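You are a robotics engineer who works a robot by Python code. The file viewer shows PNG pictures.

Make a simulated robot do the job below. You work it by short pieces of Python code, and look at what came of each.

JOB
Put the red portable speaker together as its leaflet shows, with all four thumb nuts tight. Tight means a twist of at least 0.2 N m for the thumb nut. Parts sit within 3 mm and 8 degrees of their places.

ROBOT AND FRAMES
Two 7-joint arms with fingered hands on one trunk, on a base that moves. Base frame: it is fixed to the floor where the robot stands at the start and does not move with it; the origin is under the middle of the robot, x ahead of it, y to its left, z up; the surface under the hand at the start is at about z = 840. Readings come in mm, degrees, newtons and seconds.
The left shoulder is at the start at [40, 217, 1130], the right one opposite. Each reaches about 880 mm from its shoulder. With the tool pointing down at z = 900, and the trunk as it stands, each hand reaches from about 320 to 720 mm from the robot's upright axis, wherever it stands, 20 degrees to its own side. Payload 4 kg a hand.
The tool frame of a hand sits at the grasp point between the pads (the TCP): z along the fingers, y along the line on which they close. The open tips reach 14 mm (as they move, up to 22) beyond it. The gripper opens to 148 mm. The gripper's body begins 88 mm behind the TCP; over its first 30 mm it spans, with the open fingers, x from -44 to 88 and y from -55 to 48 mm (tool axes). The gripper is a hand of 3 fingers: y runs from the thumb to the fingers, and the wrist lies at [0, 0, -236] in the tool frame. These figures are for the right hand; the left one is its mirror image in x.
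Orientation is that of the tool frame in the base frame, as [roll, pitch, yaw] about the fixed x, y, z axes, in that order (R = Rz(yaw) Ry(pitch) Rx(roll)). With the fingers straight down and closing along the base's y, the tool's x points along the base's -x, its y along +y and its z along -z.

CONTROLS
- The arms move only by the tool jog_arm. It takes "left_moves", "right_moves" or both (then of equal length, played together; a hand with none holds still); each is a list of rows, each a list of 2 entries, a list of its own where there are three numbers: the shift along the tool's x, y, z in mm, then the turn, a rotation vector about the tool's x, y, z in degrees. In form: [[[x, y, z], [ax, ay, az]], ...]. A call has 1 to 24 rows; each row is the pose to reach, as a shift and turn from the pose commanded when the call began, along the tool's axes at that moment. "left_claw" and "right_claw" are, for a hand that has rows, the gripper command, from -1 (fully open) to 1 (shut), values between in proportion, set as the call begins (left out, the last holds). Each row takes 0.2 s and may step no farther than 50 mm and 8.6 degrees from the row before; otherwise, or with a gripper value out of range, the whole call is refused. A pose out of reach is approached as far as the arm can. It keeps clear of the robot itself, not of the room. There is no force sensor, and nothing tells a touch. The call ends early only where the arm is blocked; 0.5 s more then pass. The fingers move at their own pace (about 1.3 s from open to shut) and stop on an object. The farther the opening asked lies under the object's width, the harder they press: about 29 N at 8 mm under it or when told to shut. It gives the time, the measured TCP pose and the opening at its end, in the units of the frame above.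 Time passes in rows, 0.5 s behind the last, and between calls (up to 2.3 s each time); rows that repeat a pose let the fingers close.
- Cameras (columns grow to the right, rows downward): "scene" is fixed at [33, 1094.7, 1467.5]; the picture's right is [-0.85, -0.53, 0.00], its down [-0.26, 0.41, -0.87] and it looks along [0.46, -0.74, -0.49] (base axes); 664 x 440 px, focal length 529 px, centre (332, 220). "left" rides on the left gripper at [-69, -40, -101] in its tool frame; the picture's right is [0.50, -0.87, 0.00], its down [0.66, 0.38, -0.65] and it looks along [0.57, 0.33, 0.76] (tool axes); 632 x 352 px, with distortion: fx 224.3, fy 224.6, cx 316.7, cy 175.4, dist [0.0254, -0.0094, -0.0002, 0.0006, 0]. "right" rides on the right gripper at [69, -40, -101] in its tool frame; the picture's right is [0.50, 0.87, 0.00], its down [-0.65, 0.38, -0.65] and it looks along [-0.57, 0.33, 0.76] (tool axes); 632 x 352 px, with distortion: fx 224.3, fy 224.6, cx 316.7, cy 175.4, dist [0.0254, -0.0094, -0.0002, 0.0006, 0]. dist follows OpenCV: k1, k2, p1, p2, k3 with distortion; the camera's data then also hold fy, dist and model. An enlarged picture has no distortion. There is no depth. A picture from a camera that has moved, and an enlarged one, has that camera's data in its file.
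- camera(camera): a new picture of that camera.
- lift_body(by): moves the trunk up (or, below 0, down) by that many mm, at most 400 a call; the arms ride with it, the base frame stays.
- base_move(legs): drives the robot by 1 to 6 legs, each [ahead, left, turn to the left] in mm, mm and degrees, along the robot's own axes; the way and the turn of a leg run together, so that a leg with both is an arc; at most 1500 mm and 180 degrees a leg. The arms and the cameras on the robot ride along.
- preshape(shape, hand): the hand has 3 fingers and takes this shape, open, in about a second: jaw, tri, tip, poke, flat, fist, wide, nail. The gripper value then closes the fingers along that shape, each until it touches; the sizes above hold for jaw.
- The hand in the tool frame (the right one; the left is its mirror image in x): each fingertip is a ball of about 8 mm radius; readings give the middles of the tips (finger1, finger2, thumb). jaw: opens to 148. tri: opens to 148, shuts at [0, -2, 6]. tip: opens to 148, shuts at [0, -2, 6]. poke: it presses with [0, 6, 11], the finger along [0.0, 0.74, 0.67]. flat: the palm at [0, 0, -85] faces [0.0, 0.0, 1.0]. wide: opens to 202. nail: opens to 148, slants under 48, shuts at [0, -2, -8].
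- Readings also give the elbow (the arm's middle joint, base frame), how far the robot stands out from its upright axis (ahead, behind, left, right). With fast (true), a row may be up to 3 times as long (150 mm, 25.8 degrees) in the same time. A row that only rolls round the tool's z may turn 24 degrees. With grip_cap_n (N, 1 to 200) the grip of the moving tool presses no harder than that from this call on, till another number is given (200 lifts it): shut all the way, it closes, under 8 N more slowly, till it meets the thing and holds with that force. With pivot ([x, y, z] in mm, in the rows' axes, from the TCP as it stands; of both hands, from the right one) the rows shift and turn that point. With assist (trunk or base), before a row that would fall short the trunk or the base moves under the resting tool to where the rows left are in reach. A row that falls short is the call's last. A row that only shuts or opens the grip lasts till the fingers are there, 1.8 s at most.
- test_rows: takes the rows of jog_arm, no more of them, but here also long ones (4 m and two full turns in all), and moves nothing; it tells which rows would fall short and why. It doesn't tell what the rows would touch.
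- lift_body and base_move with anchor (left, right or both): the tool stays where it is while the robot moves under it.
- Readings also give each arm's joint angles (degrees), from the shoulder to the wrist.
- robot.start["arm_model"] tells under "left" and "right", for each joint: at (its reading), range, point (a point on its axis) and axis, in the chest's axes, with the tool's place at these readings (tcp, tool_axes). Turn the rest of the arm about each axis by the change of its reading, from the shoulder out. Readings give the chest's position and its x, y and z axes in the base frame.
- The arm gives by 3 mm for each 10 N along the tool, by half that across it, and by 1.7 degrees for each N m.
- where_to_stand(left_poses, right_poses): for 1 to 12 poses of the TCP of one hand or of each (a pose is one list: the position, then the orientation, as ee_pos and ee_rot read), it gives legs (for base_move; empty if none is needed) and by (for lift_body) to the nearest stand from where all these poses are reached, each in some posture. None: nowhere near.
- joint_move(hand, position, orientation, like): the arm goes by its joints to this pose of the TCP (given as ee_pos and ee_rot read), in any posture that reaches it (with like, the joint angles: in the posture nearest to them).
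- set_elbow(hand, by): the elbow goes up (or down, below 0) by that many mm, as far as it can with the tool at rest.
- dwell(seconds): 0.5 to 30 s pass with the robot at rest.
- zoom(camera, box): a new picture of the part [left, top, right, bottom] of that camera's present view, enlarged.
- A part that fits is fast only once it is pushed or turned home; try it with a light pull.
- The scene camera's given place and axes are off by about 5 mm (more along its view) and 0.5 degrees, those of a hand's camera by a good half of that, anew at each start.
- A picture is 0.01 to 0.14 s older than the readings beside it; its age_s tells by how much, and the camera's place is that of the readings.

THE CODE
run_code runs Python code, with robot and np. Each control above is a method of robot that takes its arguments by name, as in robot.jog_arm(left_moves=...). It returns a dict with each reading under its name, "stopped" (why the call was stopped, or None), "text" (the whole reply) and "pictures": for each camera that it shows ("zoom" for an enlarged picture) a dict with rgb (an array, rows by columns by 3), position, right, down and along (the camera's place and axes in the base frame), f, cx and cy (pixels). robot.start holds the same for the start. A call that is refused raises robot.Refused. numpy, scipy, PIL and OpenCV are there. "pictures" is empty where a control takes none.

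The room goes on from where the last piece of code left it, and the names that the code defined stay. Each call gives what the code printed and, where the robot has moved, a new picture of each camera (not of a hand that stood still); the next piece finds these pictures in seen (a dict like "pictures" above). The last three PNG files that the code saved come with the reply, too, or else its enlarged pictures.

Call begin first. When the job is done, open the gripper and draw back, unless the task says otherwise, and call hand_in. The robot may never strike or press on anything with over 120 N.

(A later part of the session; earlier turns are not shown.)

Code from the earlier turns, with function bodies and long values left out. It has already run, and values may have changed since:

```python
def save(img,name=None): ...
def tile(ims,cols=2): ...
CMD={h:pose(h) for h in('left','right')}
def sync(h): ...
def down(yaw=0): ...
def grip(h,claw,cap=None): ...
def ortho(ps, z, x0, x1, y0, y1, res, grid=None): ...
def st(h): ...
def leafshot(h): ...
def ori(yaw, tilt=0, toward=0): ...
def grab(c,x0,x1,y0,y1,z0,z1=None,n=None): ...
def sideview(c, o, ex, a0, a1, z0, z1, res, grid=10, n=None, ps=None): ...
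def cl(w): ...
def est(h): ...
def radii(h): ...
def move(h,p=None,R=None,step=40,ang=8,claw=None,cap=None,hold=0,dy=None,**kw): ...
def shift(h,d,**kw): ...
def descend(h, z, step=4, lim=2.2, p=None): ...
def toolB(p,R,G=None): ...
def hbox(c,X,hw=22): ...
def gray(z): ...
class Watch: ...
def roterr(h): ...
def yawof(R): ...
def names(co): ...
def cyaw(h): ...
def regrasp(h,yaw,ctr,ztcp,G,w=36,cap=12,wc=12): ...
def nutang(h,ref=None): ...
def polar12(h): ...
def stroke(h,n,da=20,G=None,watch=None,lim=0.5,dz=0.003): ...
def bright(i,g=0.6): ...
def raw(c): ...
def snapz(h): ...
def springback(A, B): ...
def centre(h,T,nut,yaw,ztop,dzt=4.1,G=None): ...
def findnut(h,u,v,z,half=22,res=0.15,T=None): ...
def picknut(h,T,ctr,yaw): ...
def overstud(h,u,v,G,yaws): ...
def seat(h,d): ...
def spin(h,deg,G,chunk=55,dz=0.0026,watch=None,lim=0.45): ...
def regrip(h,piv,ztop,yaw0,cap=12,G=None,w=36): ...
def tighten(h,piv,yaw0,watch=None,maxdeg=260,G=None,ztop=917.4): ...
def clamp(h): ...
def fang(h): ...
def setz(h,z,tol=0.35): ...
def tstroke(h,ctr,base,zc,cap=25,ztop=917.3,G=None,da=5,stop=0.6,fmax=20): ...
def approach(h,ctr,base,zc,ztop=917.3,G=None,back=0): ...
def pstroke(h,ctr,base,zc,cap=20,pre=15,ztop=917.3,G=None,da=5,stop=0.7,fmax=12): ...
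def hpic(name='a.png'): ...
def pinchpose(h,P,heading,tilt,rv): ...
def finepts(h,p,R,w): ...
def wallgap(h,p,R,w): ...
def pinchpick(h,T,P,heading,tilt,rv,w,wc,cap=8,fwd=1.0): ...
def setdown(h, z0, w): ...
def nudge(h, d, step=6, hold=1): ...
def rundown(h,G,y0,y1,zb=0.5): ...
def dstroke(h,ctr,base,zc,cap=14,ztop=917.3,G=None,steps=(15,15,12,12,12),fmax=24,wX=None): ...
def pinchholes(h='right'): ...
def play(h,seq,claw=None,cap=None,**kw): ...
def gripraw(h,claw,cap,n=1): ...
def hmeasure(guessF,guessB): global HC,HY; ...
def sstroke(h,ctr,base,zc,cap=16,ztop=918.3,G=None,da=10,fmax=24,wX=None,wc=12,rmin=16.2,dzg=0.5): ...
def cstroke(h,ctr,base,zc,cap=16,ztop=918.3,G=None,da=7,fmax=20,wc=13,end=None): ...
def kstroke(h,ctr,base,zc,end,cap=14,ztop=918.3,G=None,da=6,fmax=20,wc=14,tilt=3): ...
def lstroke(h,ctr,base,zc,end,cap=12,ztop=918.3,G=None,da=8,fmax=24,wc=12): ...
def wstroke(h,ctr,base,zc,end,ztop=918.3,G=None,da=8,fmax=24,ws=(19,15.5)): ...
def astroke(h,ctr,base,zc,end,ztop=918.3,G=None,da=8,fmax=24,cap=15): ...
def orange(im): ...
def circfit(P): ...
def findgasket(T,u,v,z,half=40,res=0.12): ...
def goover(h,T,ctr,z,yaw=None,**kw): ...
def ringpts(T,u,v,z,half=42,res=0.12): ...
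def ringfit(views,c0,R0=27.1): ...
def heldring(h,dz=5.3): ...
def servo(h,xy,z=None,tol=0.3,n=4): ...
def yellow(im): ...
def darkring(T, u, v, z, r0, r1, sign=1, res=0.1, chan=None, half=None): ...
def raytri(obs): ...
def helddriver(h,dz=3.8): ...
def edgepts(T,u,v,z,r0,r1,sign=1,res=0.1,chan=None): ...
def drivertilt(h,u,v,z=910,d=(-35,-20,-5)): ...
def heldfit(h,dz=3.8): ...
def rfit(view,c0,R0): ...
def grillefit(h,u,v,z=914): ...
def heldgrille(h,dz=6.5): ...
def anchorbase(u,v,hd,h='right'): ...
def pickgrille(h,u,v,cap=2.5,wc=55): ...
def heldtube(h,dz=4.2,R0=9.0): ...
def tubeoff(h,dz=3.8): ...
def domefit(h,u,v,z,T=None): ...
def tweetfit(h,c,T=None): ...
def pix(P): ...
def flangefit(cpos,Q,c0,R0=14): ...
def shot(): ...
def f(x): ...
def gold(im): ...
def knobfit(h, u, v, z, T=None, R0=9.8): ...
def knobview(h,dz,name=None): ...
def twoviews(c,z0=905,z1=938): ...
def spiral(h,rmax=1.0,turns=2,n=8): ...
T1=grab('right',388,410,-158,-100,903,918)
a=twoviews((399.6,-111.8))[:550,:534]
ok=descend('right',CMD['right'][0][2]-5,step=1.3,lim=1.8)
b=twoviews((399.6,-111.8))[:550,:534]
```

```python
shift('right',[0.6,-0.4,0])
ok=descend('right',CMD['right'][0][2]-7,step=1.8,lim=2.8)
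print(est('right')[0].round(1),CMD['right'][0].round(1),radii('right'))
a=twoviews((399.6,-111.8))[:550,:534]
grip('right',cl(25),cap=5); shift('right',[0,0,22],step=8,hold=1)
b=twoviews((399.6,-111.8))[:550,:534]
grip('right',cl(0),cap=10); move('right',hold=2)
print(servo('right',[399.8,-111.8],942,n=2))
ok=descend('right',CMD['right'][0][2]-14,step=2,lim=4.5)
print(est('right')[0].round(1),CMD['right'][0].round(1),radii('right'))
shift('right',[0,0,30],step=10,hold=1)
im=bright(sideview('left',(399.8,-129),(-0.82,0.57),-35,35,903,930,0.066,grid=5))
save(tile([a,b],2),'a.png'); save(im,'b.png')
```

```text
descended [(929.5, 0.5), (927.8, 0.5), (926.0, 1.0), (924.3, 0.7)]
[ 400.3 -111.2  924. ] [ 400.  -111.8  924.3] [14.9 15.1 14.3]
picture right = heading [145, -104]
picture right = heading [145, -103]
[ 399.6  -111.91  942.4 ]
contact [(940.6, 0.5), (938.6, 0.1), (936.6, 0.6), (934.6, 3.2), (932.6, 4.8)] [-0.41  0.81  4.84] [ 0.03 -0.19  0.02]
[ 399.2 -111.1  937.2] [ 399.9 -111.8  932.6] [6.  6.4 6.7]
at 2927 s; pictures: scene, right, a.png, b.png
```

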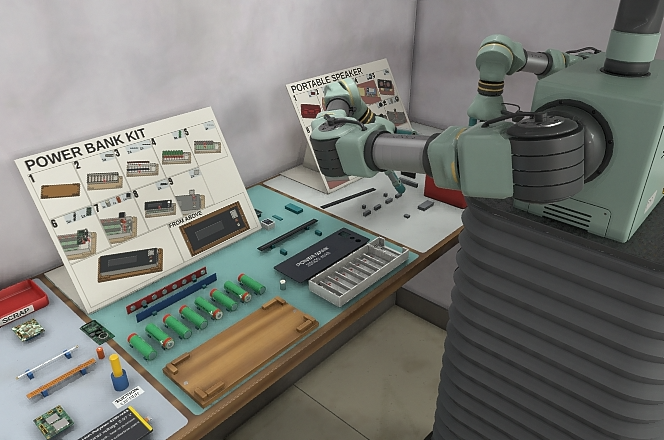

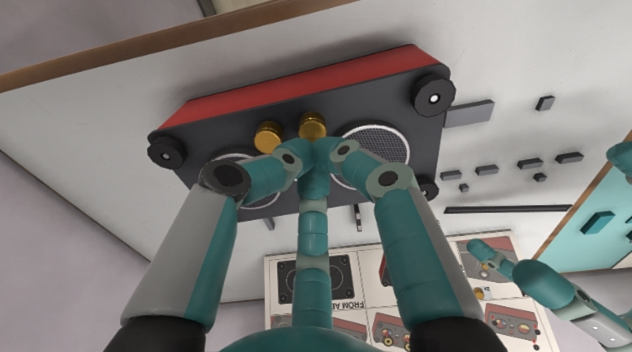

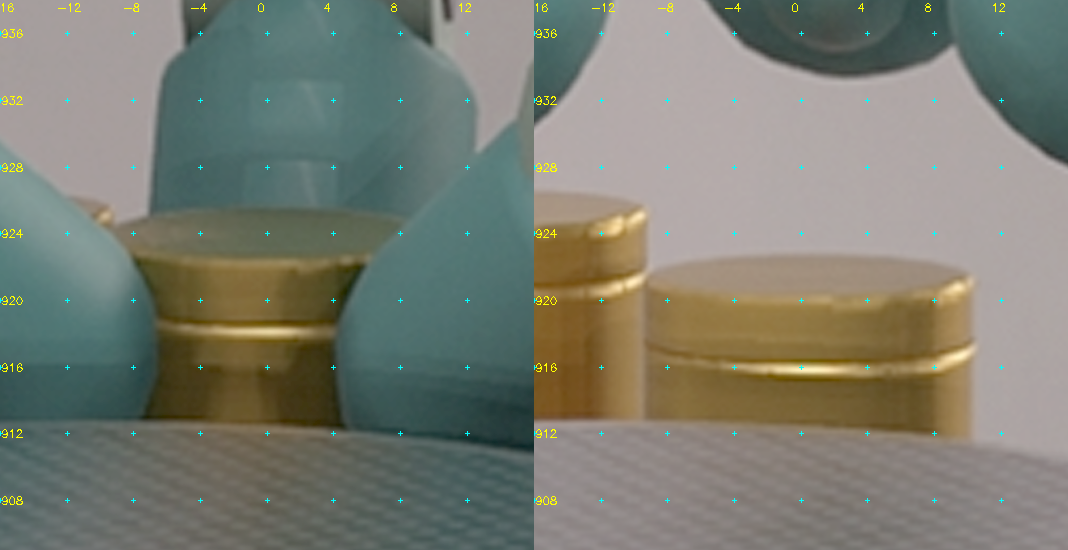

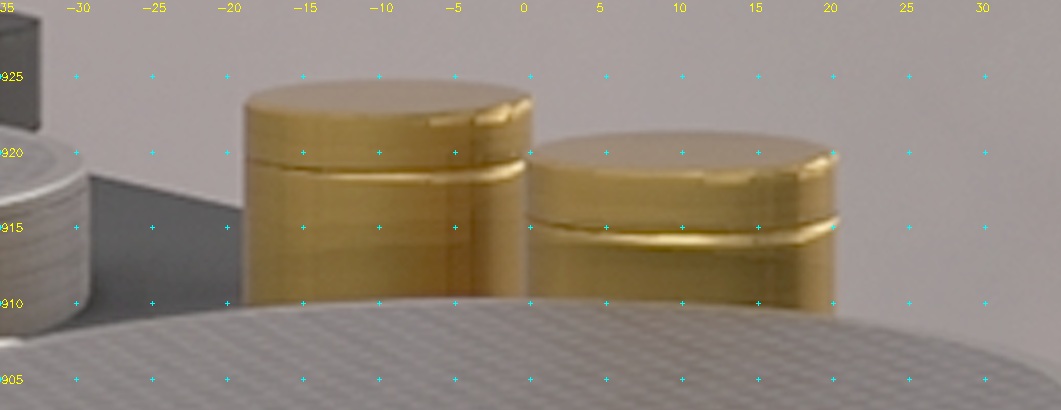

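```python
move('left',[520,200,1020],ori(90,25,-120),step=35)
move('left',[450,400,1060],ori(120,15,-90),step=35,hold=1)
shift('right',[0,0,25],step=15)
move('right',[470,-127,1050],down(-28),step=25,claw=-1,cap=10,hold=4); sync('right'); st('right')
T5=grab('right',370,510,-250,-5,900,922)
save(bright(ortho(T5,912,355,525,-265,10,0.22,grid=None)),'a.png')
print(grillefit('right',440,-183.4)[0],grillefit('right',437.5,-73.5)[0])
print(rfit(edgepts(T5,441.2,-128.6,907.5,7,12,1),[441.2,-128.6,907.5],9.0))
```

```text
right pos [ 468.48 -126.47 1049.6 ] yaw -28.5 err [0. 0. 0.] [0. 0. 0.] open 146.5 j [90.4, 57.8, -72.4, 110.2, -134.5, 135.9, 120.7] elb [ 279. -321. 1201.]
(array([ 440.2 , -184.26,  914.34]), array([0.1, 0.1]), np.float64(0.87)) (array([437.52, -73.43, 914.11]), array([-0. ,  0.1]), np.float64(0.03))
(array([ 441.84, -128.77,  907.96]), array([0., 1.]), np.float64(0.02))
at 2934 s; pictures: scene, right, left, a.png
```

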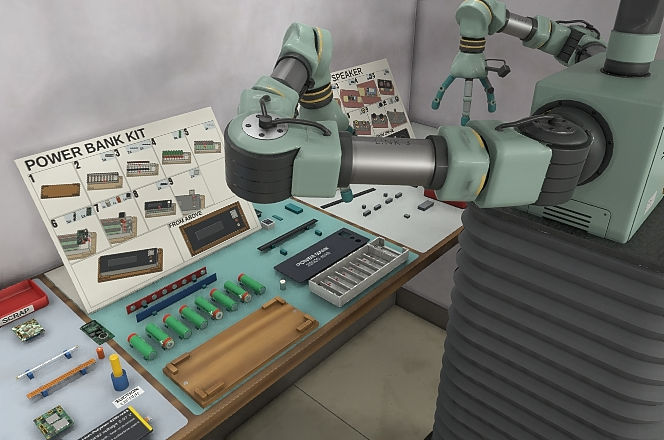

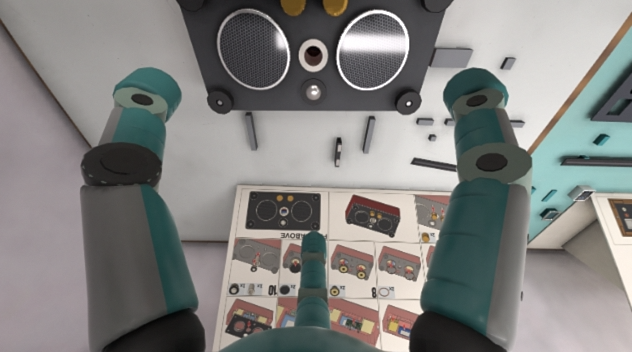

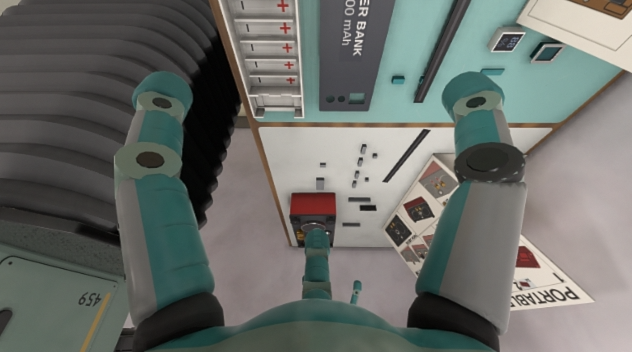

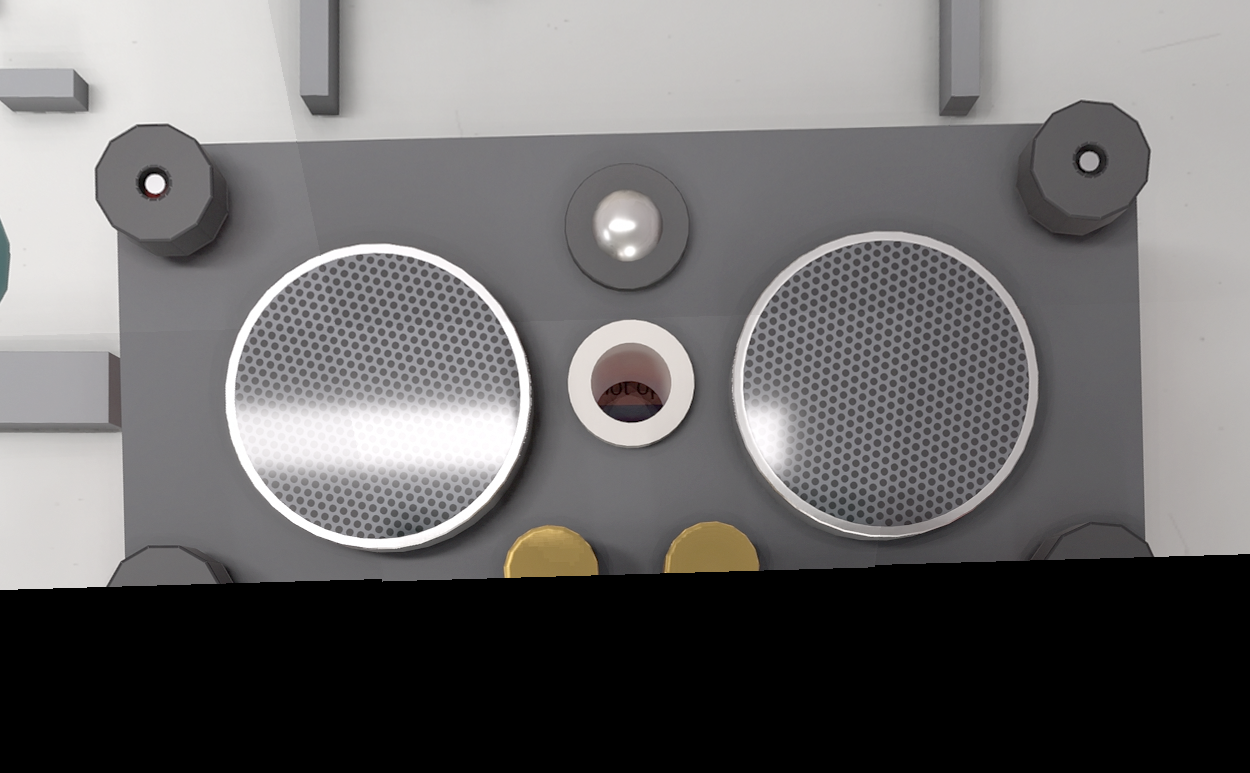

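```python
move('right',[425,-127,1050],step=25,hold=1)
T5=grab('right',370,510,-250,-5,900,922)
save(bright(ortho(T5,912,355,525,-265,10,0.25,grid=None)),'a.png')
move('right',[560,-60,1075],ori(-25,12,0),step=30,hold=1); st('right')
L=leafshot('right'); save(bright(L['img']),'b.png')
```

```text
right pos [ 559.95  -57.84 1075.1 ] yaw -24.1 err [-0.05  2.16  0.1 ] [-0.18 -0.07  0.36] open 146.5 j [92.0, 44.8, -71.3, 101.6, -141.2, 128.8, 123.5] elb [ 344. -264. 1215.]
at 2937 s; pictures: scene, right, a.png, b.png
```

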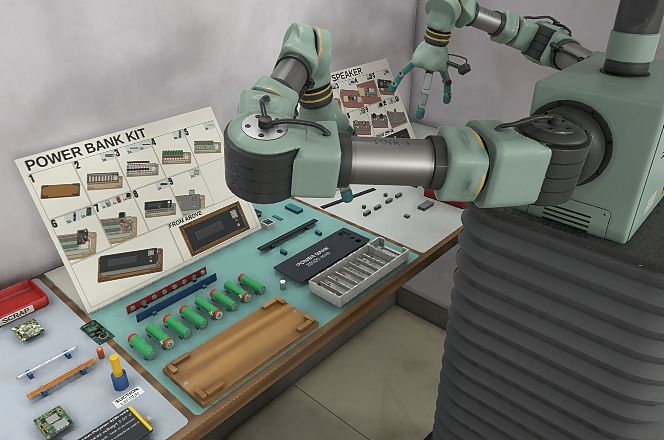

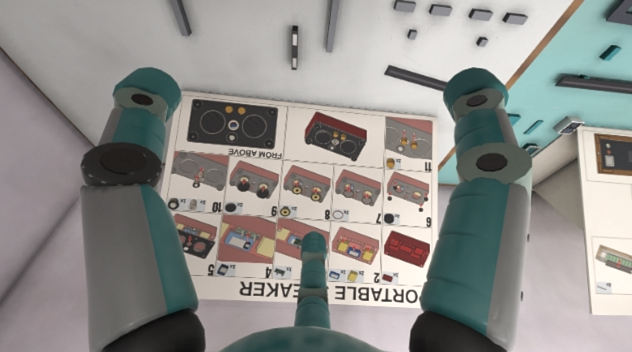

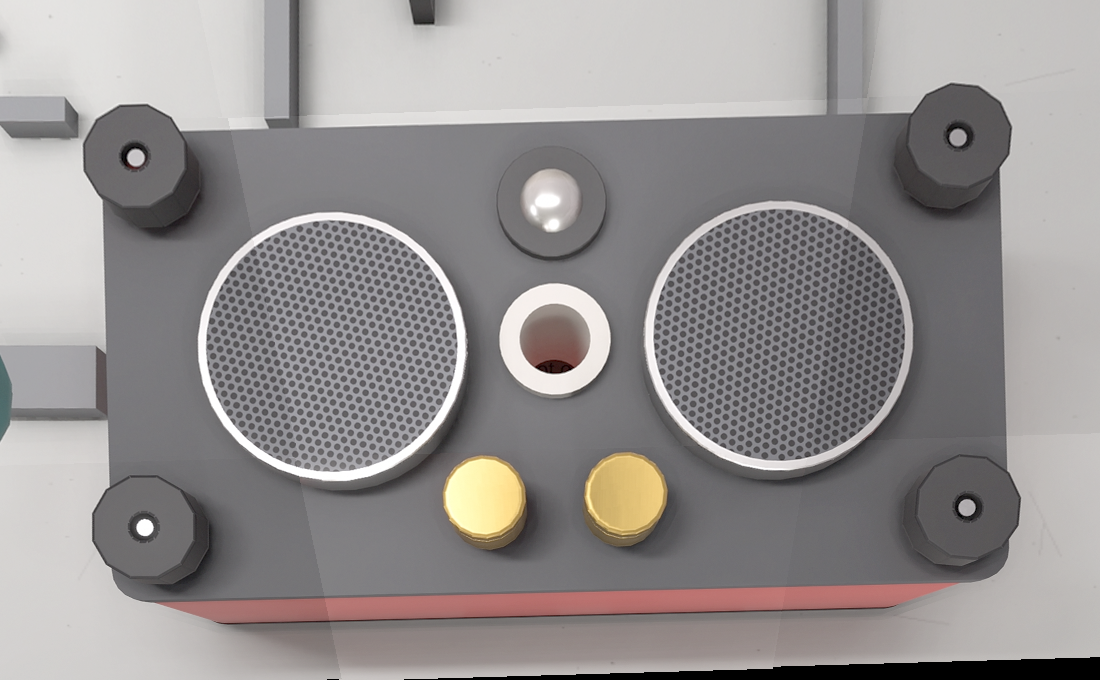

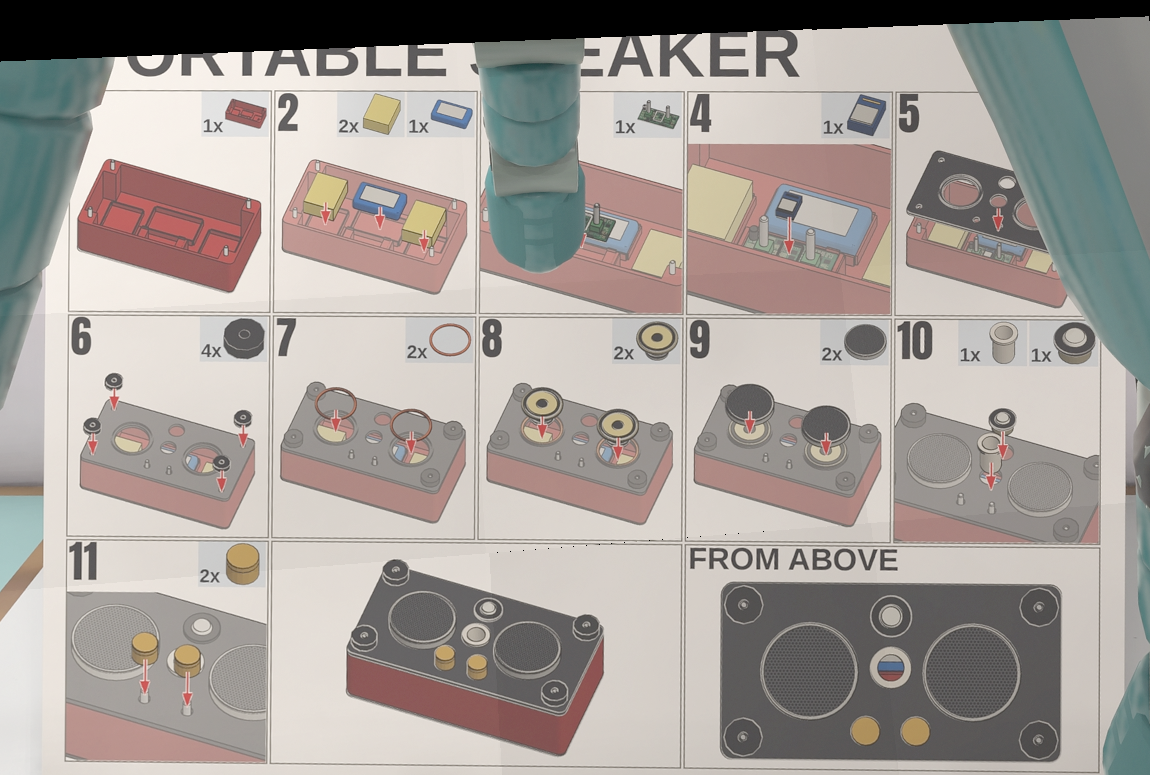

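Request:
hand_in()

```text
Handed in.
```

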